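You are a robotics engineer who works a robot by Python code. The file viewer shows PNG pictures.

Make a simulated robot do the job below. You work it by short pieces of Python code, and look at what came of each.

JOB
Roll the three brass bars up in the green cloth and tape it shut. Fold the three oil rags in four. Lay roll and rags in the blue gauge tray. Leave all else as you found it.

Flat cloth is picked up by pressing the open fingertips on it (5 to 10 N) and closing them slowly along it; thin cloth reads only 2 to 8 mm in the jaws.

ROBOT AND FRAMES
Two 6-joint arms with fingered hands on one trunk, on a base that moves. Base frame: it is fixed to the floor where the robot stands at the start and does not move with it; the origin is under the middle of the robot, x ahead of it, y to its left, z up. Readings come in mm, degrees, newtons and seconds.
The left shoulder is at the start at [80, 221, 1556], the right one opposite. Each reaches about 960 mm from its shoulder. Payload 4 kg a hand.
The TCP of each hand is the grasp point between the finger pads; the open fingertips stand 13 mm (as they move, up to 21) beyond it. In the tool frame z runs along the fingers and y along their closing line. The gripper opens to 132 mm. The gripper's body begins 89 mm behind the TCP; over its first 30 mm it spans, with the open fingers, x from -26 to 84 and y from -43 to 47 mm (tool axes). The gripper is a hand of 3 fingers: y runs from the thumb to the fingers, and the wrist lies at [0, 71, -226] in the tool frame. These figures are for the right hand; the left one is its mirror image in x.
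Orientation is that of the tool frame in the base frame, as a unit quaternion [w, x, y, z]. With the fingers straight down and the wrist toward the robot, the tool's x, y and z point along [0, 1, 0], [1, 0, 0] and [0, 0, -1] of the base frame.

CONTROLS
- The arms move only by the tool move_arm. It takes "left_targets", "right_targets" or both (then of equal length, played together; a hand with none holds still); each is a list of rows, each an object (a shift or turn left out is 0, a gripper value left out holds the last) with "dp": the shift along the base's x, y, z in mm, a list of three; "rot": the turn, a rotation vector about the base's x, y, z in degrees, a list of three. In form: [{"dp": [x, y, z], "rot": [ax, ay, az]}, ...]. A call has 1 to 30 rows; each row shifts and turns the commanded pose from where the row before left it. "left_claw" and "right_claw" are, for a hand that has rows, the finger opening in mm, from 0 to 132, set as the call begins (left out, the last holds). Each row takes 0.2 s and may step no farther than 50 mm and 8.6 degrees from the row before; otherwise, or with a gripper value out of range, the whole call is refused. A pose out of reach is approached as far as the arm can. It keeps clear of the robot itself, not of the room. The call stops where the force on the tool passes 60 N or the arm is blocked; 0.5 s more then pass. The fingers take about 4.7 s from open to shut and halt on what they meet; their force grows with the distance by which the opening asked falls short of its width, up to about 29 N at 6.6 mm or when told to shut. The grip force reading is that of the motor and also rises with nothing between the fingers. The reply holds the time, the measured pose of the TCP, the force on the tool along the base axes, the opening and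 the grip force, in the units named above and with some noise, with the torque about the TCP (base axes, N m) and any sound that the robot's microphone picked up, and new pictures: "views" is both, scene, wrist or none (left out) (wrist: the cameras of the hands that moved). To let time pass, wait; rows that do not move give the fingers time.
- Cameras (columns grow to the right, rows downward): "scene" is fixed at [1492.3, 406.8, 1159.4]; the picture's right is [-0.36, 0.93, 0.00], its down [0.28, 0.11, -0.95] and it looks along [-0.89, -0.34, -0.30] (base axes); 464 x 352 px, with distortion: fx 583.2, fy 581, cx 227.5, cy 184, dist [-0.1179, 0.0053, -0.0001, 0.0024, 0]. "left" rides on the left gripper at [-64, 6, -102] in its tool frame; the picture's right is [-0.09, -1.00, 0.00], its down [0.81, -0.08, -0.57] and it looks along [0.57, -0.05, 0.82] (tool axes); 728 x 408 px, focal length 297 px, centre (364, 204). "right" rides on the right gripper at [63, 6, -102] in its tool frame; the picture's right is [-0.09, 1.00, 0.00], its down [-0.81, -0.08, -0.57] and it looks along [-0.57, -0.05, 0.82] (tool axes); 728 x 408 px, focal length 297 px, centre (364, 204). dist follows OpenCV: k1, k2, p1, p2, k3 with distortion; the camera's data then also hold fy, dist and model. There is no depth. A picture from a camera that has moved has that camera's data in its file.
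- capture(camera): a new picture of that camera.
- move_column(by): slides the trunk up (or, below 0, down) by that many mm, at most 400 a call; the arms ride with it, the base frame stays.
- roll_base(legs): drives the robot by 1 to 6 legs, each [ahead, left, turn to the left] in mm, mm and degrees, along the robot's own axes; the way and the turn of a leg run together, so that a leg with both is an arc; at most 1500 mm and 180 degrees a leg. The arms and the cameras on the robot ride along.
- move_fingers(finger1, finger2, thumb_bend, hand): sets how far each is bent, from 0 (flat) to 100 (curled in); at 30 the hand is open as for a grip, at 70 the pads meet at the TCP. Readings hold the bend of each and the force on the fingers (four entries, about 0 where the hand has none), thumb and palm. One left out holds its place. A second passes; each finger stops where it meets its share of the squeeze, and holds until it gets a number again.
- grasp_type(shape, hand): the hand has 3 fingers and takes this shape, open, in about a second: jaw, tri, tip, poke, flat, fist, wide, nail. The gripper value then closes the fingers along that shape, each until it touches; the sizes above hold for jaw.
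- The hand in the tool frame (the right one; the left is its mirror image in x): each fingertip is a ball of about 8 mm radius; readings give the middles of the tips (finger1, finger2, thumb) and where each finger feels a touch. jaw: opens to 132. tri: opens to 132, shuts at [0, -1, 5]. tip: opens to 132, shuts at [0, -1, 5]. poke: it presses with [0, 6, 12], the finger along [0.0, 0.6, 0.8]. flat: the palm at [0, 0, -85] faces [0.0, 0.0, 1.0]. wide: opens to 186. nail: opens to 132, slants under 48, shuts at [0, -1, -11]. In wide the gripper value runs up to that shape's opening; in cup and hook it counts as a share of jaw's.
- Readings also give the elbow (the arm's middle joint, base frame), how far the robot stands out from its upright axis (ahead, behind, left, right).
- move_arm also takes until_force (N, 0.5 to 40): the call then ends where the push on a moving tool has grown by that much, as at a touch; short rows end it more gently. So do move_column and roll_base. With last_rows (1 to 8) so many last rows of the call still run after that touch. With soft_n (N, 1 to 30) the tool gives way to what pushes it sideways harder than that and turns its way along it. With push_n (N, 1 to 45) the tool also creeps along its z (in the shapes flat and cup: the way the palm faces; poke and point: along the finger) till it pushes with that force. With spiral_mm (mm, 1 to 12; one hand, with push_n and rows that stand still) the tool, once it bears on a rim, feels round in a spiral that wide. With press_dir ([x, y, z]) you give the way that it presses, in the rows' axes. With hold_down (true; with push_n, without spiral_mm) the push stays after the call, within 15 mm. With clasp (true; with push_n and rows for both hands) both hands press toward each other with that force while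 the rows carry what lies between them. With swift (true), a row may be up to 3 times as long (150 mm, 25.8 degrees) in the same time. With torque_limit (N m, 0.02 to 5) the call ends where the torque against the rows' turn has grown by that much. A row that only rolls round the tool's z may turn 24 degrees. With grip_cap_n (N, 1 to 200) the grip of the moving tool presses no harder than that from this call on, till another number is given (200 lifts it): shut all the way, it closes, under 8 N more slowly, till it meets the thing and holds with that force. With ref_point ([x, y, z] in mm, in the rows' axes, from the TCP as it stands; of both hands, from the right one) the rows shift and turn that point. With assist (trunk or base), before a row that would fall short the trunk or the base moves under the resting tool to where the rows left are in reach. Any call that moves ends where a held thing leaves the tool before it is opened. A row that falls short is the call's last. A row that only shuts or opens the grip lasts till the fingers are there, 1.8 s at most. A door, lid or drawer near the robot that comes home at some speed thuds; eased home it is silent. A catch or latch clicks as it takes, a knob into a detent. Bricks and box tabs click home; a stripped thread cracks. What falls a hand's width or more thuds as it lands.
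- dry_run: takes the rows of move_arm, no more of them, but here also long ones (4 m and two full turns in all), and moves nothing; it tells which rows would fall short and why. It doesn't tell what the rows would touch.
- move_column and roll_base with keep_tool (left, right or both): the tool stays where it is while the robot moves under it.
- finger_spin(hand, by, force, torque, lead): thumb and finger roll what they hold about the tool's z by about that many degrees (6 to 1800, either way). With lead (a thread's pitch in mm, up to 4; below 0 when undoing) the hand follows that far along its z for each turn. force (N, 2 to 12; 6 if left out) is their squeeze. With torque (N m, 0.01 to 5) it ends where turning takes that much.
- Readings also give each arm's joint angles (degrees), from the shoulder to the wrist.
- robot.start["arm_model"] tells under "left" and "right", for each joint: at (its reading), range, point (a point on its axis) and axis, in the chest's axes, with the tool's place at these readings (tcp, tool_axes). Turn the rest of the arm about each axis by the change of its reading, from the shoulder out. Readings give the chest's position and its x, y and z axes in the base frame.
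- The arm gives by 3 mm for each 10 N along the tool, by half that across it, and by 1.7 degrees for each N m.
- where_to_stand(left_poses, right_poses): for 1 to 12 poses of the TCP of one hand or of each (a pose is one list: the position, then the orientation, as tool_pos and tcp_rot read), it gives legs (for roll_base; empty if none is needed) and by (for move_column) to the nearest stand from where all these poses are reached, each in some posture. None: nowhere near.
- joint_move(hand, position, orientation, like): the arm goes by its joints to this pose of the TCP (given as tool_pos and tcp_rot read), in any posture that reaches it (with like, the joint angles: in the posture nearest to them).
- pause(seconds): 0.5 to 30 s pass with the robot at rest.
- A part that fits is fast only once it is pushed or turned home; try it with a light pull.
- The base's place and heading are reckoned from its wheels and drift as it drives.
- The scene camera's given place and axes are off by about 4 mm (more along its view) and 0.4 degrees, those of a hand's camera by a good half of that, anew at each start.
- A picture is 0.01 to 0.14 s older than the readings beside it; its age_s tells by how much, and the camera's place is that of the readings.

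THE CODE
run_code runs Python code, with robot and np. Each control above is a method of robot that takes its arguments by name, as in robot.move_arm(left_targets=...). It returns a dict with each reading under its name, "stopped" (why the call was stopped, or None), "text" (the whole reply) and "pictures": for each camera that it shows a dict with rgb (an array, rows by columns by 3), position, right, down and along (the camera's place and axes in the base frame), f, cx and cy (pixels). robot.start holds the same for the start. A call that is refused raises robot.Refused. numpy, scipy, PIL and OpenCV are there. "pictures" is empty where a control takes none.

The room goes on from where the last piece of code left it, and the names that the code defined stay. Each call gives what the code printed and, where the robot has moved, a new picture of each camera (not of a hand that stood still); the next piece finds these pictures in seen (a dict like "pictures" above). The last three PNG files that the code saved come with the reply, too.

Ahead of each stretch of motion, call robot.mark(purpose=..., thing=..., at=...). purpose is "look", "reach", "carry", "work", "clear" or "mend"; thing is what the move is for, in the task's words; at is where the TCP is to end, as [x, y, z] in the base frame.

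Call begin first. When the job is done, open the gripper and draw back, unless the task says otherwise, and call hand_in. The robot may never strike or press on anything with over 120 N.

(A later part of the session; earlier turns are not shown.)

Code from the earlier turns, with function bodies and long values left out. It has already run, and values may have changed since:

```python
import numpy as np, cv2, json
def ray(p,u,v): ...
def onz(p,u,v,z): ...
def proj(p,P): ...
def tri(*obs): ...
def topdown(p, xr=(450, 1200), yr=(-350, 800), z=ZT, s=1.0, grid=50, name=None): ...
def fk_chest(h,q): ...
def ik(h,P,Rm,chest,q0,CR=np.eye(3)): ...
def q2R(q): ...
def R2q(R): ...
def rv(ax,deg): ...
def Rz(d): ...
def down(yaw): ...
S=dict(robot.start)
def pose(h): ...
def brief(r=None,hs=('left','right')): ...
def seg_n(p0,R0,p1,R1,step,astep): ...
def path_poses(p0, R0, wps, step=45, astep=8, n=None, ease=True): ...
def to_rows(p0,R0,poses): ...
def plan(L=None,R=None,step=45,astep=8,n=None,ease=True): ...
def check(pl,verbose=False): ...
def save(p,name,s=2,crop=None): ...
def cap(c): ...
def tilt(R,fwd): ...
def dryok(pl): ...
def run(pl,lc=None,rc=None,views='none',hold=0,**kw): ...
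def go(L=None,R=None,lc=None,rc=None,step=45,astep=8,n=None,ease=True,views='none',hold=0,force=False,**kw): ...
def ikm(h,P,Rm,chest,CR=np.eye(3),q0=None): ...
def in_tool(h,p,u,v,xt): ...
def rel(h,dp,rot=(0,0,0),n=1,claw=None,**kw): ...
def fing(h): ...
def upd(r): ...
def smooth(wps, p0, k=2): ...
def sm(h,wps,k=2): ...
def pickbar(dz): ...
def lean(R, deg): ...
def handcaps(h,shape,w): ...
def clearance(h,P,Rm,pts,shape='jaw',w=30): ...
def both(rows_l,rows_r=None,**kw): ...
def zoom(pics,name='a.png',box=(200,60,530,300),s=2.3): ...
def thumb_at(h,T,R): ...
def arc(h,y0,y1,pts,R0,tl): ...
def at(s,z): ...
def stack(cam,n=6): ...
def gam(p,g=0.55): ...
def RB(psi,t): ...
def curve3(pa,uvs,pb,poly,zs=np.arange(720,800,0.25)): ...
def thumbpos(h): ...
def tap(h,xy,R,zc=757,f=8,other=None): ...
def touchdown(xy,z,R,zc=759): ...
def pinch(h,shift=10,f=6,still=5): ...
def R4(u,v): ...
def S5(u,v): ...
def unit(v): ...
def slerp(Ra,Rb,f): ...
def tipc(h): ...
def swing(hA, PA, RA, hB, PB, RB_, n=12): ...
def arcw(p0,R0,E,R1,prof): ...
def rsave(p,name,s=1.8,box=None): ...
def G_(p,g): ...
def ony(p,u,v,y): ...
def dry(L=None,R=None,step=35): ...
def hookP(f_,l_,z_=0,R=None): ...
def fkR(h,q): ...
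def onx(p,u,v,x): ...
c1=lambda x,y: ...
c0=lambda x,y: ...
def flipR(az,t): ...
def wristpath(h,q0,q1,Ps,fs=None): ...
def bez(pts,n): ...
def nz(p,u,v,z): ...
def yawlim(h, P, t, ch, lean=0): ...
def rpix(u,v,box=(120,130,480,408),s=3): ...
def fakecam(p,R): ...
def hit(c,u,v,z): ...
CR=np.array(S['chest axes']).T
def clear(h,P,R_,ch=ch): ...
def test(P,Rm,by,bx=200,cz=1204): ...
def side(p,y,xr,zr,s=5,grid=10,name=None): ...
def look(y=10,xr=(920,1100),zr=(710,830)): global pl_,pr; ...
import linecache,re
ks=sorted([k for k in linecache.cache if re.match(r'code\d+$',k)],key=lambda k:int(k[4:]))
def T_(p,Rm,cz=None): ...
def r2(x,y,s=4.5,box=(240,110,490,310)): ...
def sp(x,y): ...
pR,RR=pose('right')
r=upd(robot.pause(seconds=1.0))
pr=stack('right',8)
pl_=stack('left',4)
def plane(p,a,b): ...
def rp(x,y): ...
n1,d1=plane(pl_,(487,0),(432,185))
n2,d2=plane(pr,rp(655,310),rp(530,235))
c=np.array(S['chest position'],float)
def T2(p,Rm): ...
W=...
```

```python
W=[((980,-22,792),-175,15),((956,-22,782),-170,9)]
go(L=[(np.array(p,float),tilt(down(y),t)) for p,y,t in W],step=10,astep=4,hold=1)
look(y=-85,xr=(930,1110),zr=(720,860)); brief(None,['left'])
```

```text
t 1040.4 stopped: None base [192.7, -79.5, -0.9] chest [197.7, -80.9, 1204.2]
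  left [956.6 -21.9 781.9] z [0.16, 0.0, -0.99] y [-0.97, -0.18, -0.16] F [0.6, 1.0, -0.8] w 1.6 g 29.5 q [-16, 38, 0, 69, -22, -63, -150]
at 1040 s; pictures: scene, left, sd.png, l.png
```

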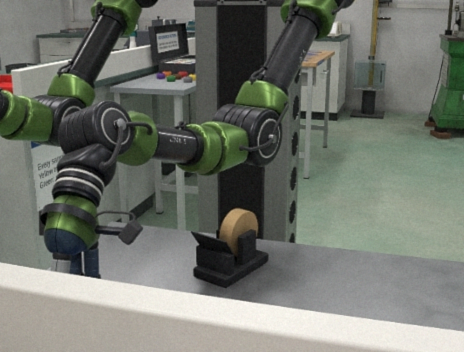

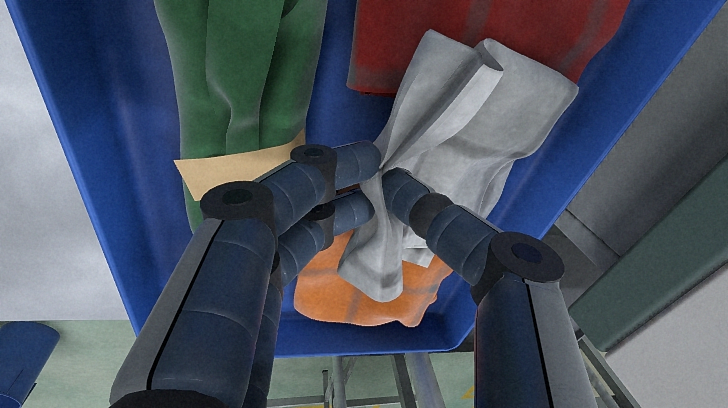

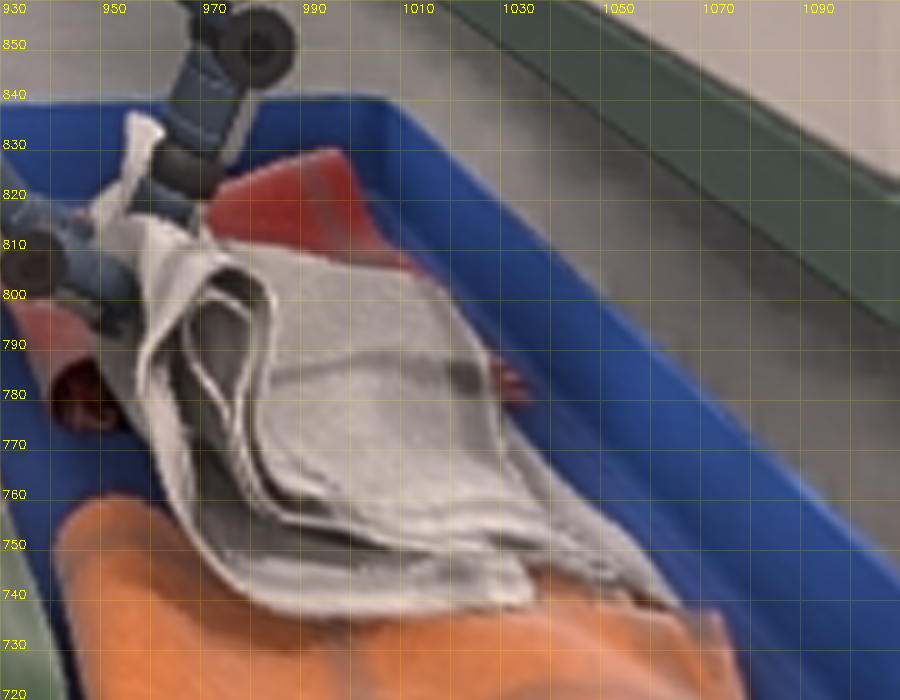

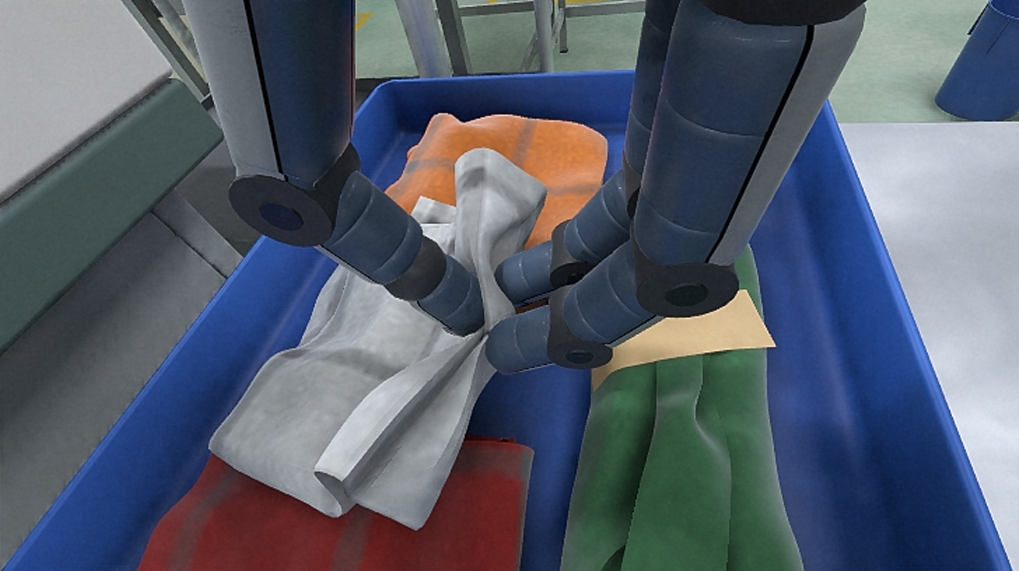

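```python
robot.mark(purpose='clear',thing='white oil rag',at=[918,-22,779])
go(L=[(np.array([950,-22,779.]),tilt(down(-167),16))],n=3)
go(L=[(np.array([942,-22,780.]),tilt(down(-168),8))],n=5,ease=False,lc=28)
look(y=-85,xr=(900,1100),zr=(720,850)); brief(None,['left'])
```

```text
t 1042.9 stopped: None base [192.7, -79.5, -0.9] chest [197.6, -80.9, 1204.2]
  left [942.  -22.8 779.8] z [0.14, -0.0, -0.99] y [-0.97, -0.21, -0.14] F [-0.2, 1.1, -0.6] w 29.2 g 0.1 q [-17, 36, 0, 72, -22, -65, -148]
at 1043 s; pictures: scene, left, sd.png, l.png
```

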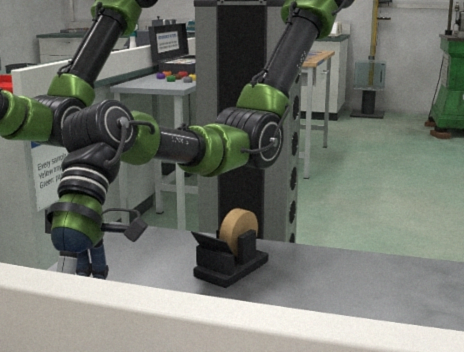

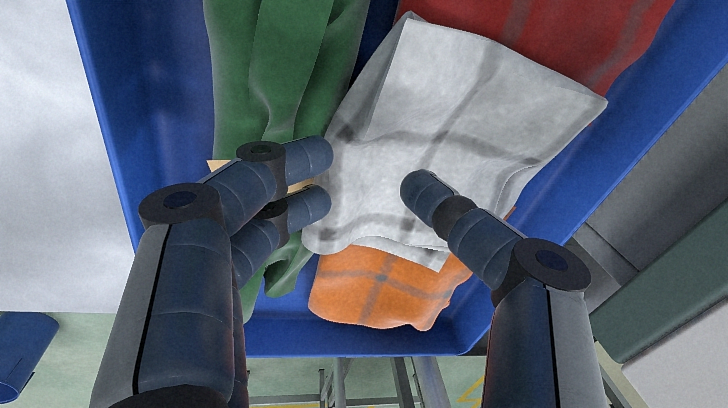

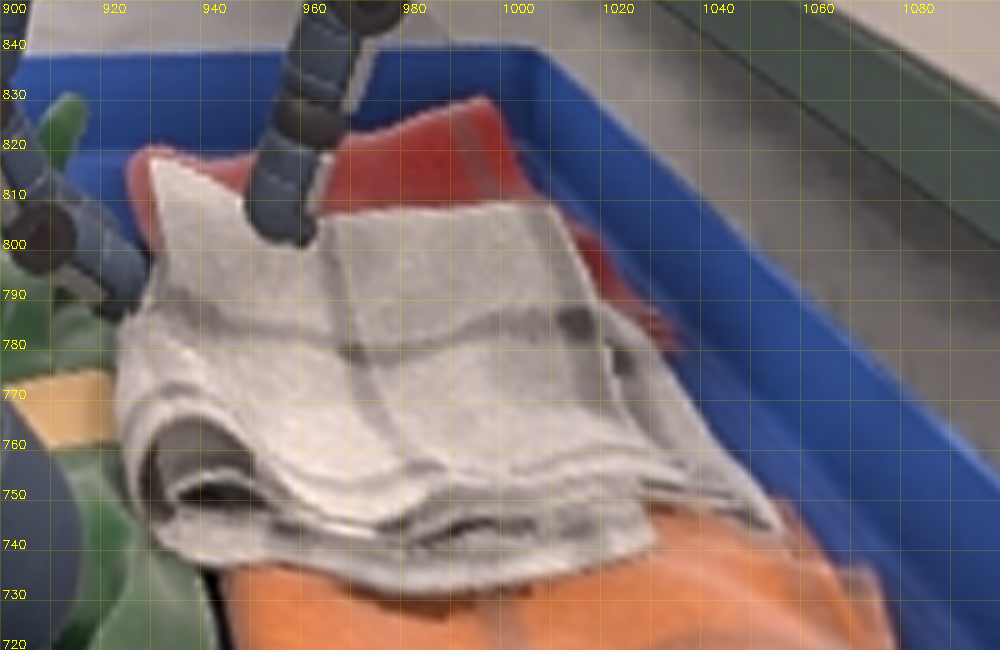

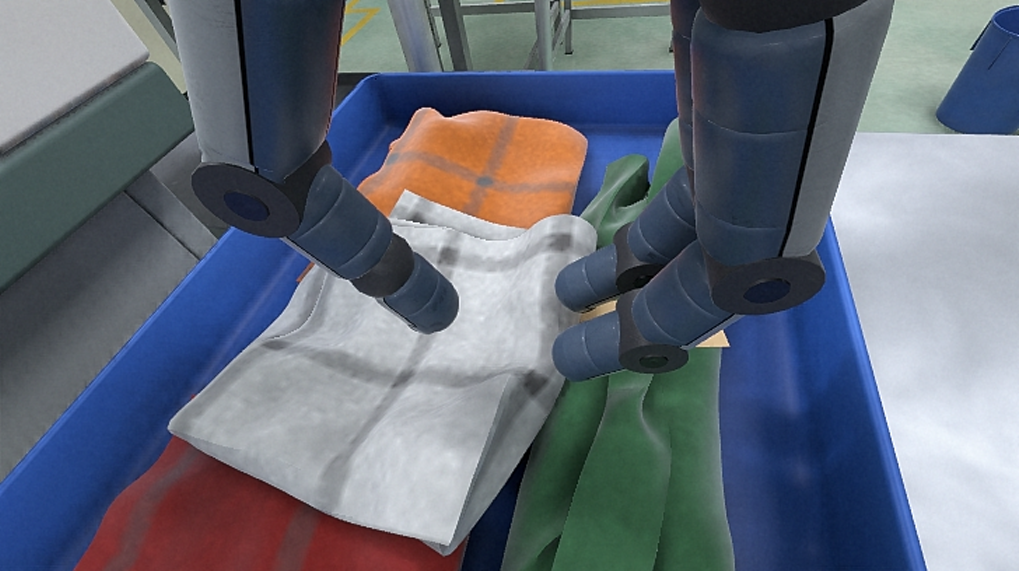

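```python
robot.mark(purpose='clear',thing='white oil rag',at=[935,30,930])
go(L=[(np.array([936,-22,815.]),tilt(down(-170),6)),(np.array([935,25,925.]),tilt(down(-176),6))],step=22,lc=70,hold=2)
brief(None,['left'])
pr=stack('right',10); pl_=stack('left',6)
rsave(pr,'r.png',5,(280,90,520,290)); rsave(pl_,'l.png',2)
topdown(pl_,(820,1130),(-210,170),z=742,s=2.8,grid=20,name='t.png');
```

```text
>> ['left_mean force: [0.33, 0.94, -0.68]', 'right_mean force: [-1.06, 0.14, 0.24]']
t 1045.3 stopped: None base [192.7, -79.5, -0.9] chest [197.8, -80.7, 1204.2]
  left [935.   25.4 925.7] z [0.1, 0.0, -0.99] y [-0.99, -0.06, -0.1] F [0.5, 1.0, -0.6] w 68.6 g 0.1 q [-11, 43, 0, 86, -11, -84, -168]
at 1045 s; pictures: scene, left, r.png, l.png, t.png
```

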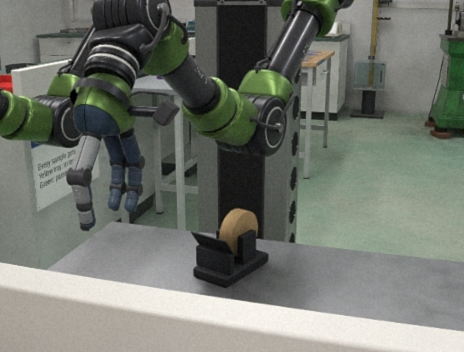

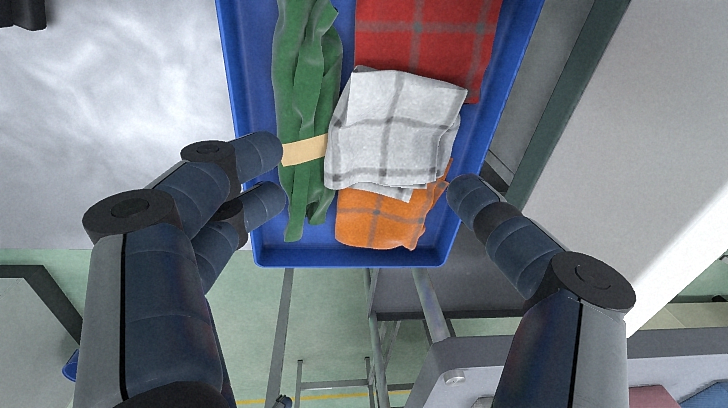

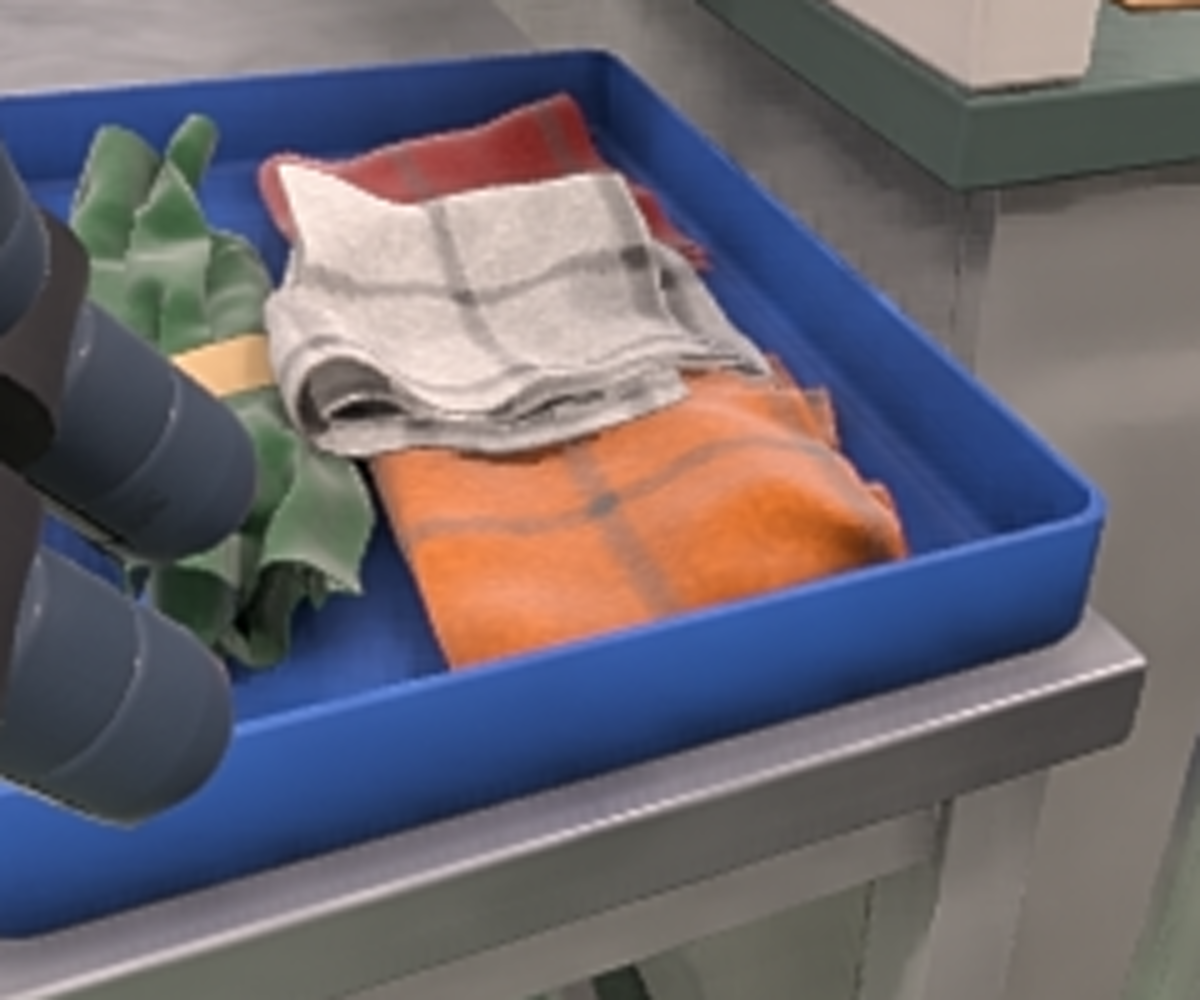

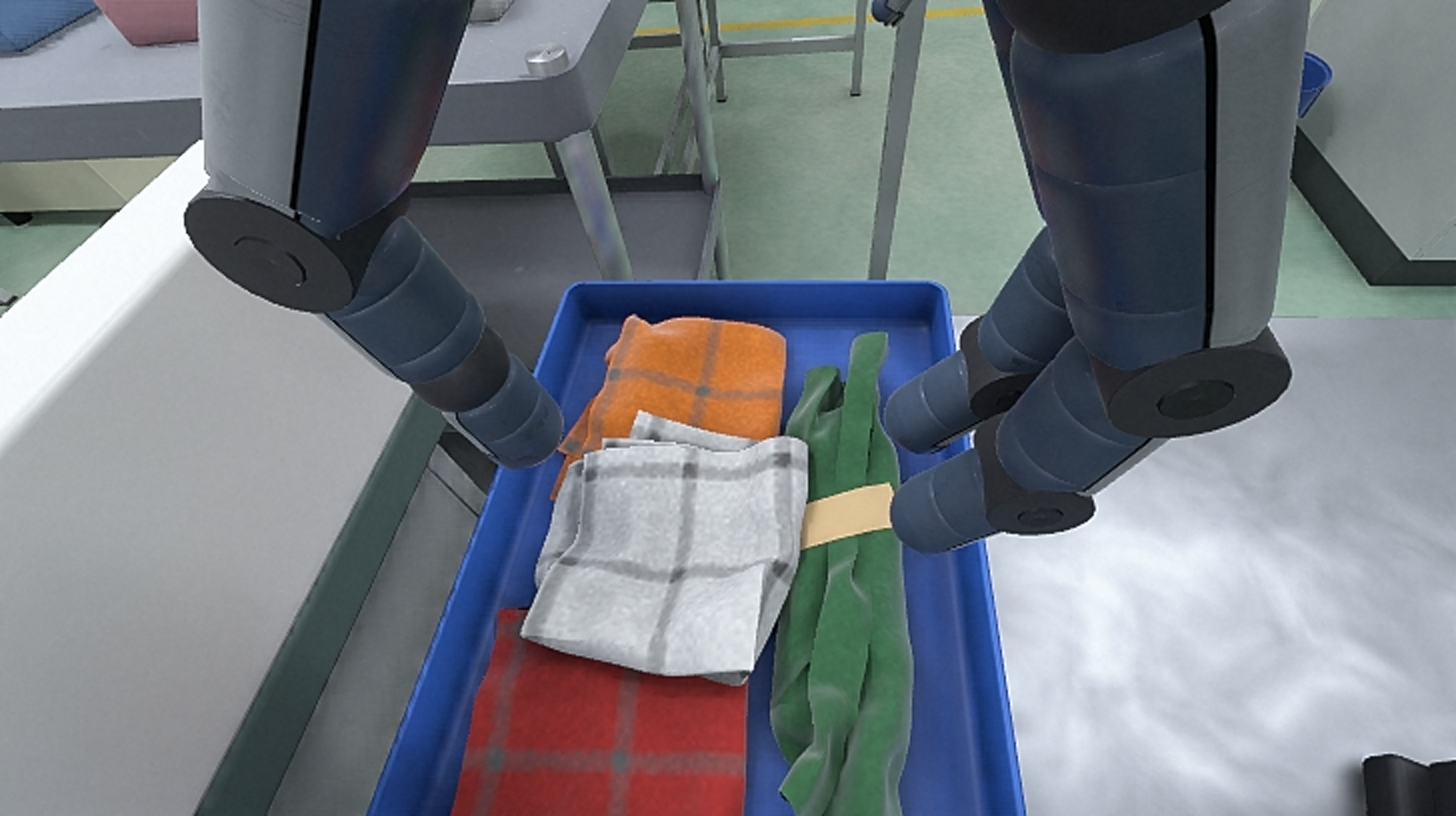

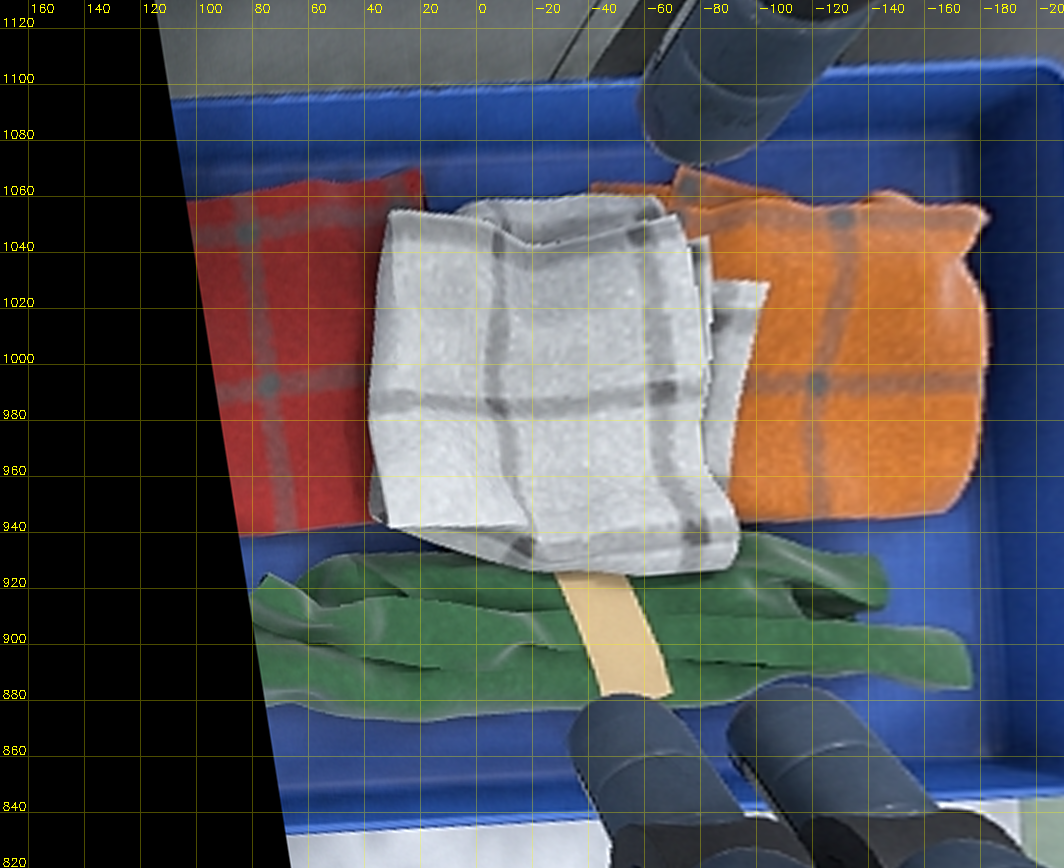

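```python
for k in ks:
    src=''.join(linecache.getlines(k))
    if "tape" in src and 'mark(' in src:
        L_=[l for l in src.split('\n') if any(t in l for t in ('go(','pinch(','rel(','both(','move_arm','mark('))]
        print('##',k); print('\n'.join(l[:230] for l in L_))
pl_=stack('left',16); pr=stack('right',16)
rsave(pl_,'l.png',9,(255,100,365,210)); rsave(pr,'r.png',10,(420,150,520,260))
```

```text
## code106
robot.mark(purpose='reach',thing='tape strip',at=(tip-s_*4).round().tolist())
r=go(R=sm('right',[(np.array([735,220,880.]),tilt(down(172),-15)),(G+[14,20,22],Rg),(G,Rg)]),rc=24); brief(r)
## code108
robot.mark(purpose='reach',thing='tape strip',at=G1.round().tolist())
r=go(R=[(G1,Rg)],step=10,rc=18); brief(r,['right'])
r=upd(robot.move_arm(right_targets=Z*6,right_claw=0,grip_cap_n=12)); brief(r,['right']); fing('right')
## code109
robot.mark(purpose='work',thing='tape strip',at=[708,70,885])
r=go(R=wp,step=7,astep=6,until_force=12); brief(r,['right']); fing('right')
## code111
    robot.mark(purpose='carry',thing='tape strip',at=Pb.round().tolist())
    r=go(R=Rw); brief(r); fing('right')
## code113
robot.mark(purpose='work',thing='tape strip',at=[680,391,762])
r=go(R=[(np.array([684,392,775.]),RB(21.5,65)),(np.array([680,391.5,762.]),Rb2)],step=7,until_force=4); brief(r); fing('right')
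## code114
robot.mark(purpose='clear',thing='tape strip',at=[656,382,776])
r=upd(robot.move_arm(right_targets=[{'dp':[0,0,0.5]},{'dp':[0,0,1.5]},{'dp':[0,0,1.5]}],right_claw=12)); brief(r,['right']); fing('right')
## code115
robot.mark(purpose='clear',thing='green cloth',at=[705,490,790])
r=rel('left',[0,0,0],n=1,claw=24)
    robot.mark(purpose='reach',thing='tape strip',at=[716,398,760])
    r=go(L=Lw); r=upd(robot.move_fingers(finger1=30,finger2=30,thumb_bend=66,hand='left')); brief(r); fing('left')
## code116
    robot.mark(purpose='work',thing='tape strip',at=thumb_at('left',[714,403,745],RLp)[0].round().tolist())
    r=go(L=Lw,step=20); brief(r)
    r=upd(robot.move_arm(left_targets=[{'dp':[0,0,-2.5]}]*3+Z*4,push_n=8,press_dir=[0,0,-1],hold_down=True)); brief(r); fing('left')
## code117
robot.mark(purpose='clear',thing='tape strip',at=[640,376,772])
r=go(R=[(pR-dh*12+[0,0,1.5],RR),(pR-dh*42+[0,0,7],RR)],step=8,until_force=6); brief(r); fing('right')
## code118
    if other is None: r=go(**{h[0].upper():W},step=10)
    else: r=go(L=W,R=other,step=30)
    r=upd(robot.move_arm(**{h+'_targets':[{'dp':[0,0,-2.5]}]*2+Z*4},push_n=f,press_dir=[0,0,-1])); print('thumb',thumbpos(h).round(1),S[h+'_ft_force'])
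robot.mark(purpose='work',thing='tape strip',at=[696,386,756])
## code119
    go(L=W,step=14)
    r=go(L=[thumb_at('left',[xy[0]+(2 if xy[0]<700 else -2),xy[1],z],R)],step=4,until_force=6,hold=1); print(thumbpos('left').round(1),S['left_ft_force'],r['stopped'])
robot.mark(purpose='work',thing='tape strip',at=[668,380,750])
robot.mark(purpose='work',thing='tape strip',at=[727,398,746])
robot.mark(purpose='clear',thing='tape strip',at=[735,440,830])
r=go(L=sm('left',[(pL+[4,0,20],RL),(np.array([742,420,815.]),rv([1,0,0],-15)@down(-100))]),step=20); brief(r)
at 1045 s; pictures: l.png, r.png
```

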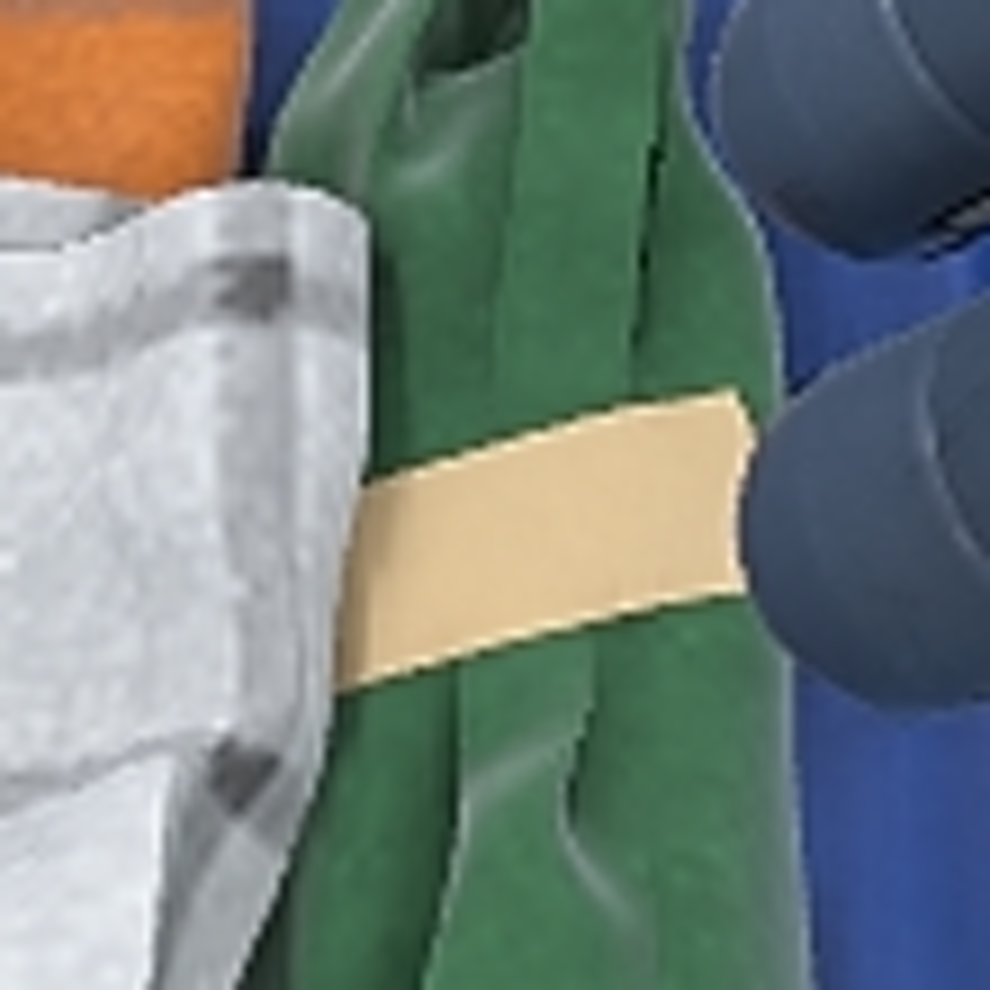

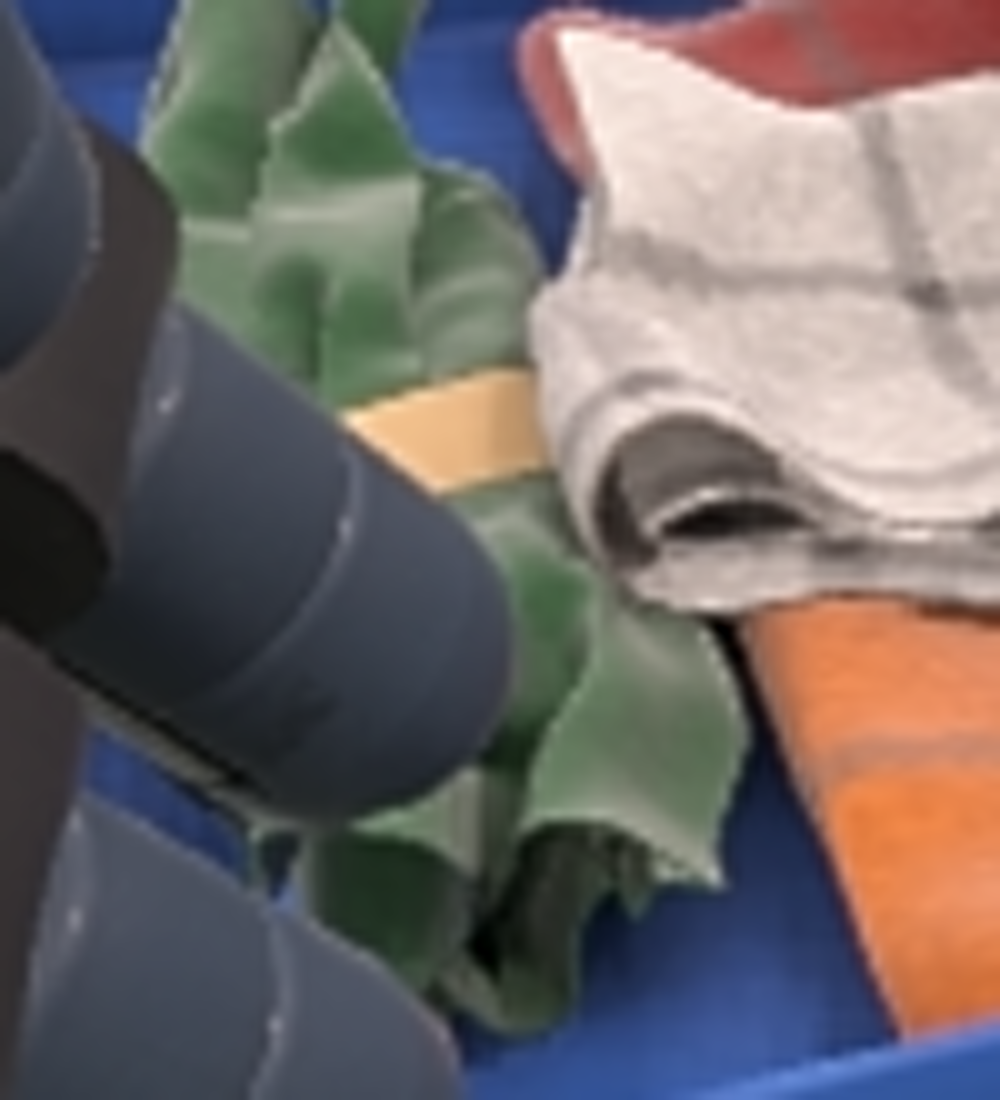

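```python
robot.mark(purpose='clear',thing='blue gauge tray',at=[840,70,1000])
pR,RR=pose('right')
L=[(np.array([850,70,995.]),tilt(down(-166),16))]; R=[(pR+[-110,0,60],RR)]
print(dry(L,R))
go(L=L,R=R,lc=100,step=22,hold=2); brief()
pr=stack('right',8); pl_=stack('left',6); ps=stack('scene',5)
rsave(pr,'r.png',2); rsave(pl_,'l.png',2); save(ps,'s.png',2)
```

```text
(5, [])
  >> ['left_mean force: [-0.13, 1.22, -1.03]', 'right_mean force: [-1.09, 0.38, 0.04]']
t 1047.2 stopped: None base [192.7, -79.5, -0.9] chest [196.9, -80.6, 1204.2]
  left [849.4  69.8 994.3] z [0.28, -0.0, -0.96] y [-0.93, -0.24, -0.27] F [0.2, 1.3, -1.1] w 99.4 g 0.0 q [-10, 35, 0, 115, -18, -96, -164]
  right [ 836.5 -328.6  944.5] z [0.21, 0.33, -0.92] y [-0.95, 0.3, -0.11] F [-1.2, 0.2, 0.4] w 90.2 g 0.2 q [9, 30, 0, 113, 11, -93, -160]
at 1047 s; pictures: scene, right, left, r.png, l.png, s.png
```

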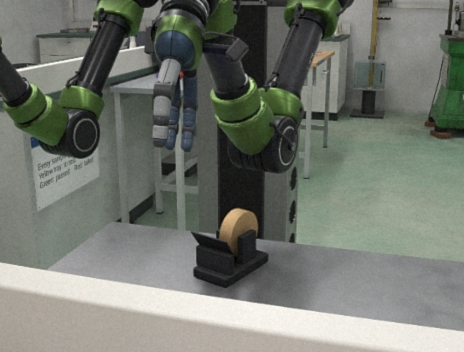

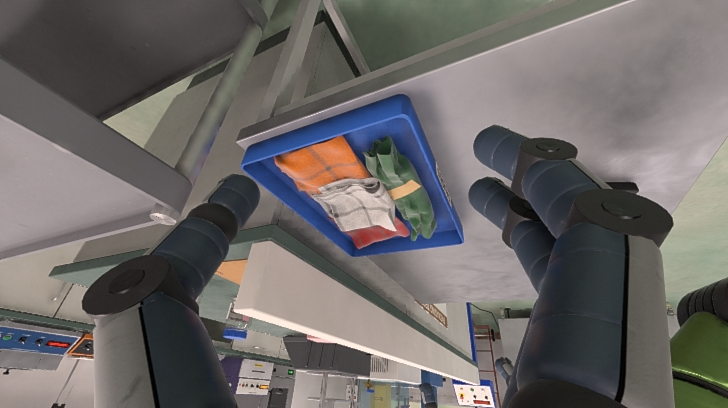

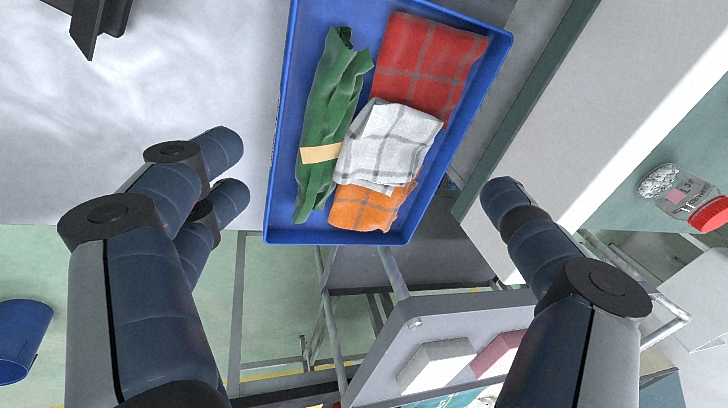

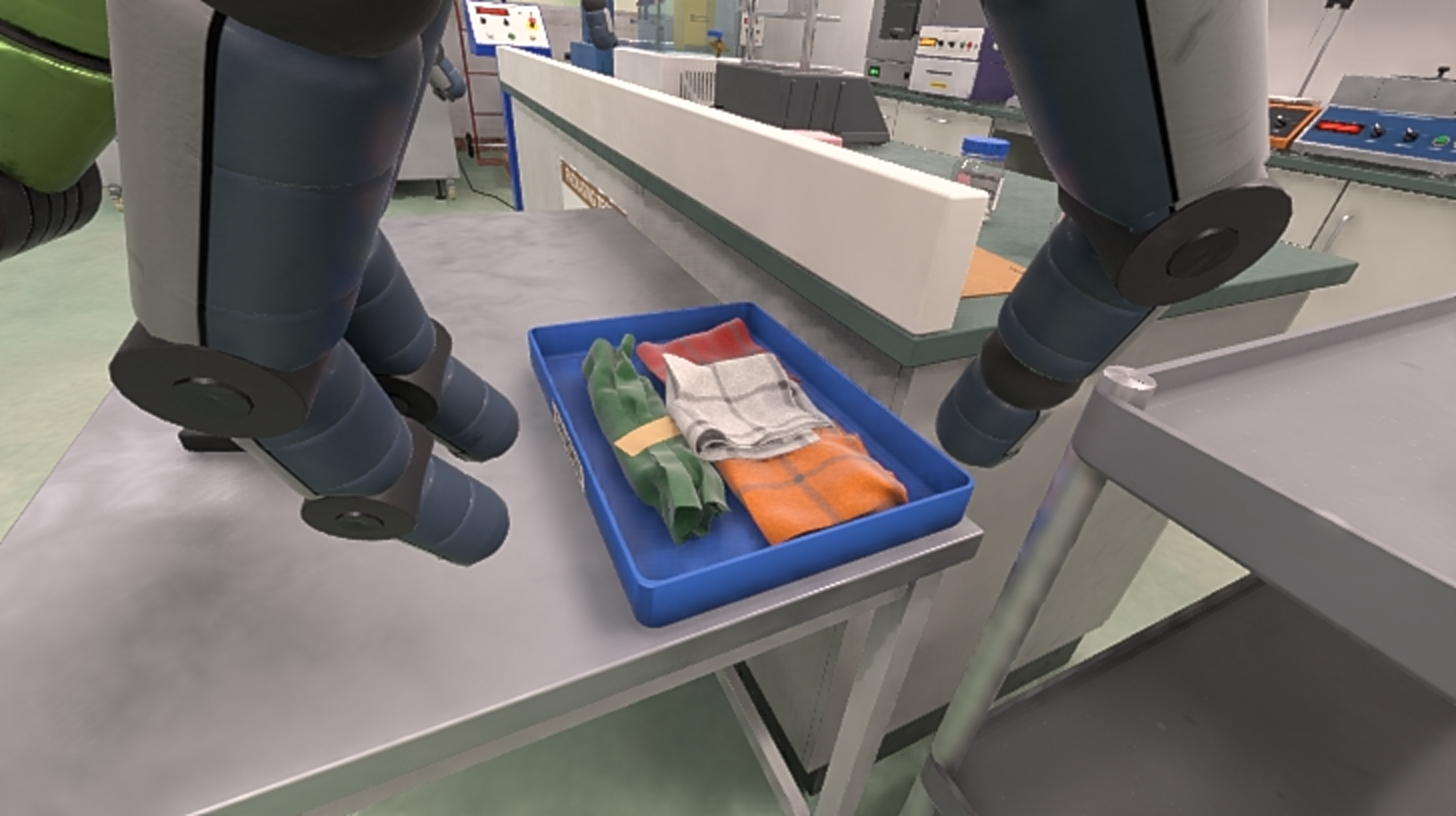

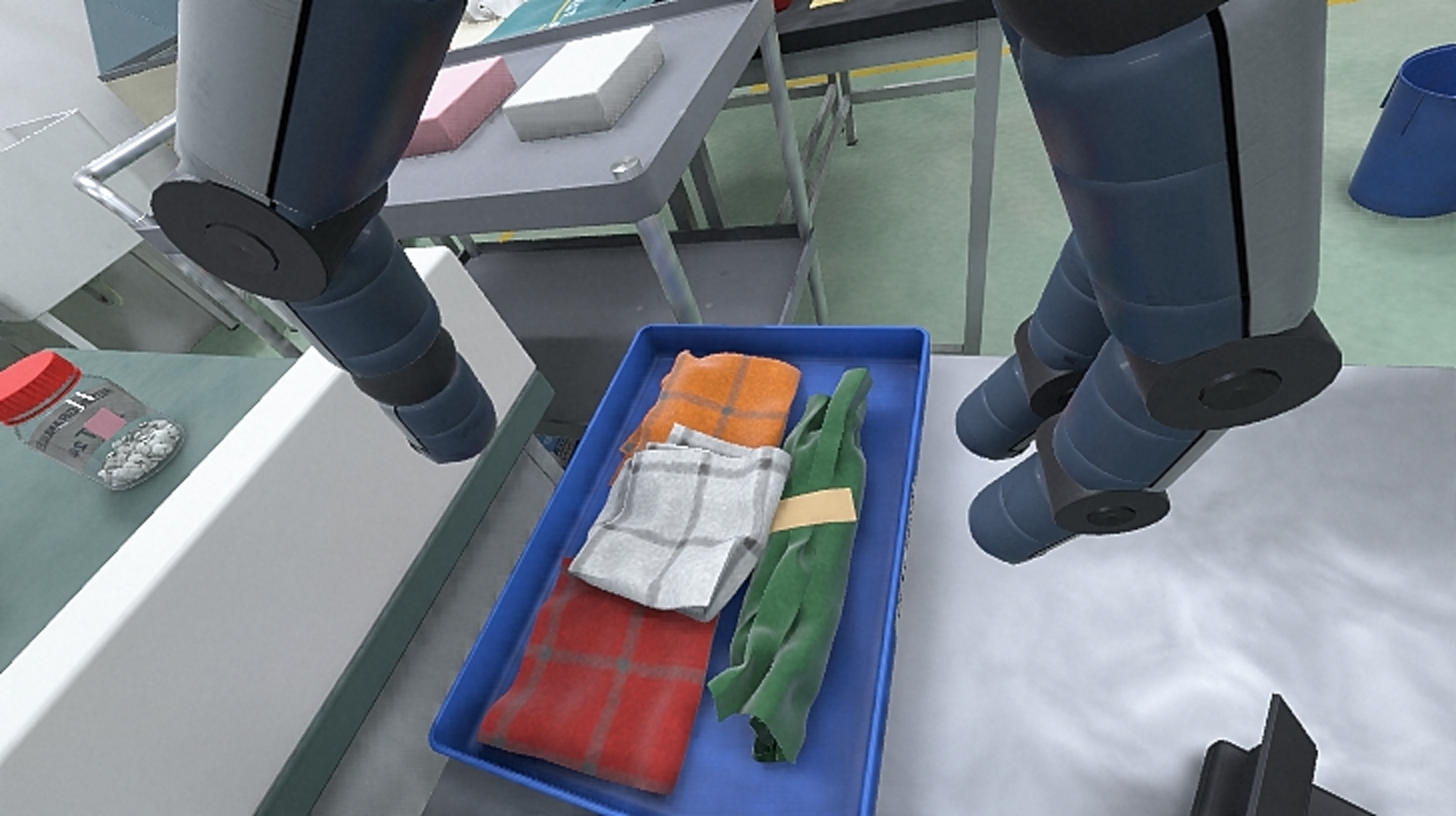

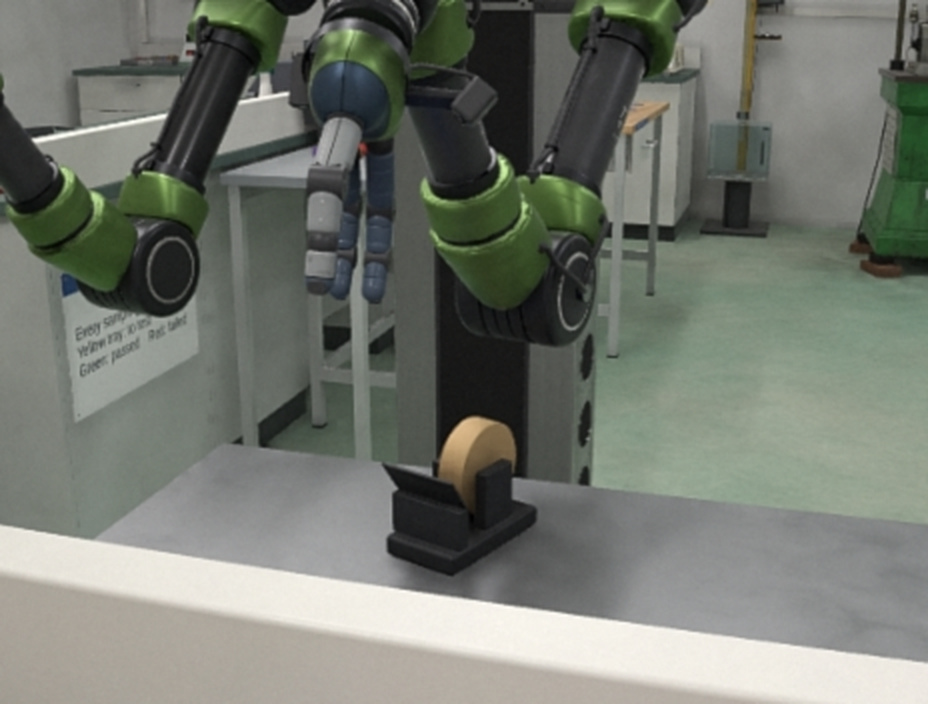

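Request:
hand_in()

```text
Handed in.
```

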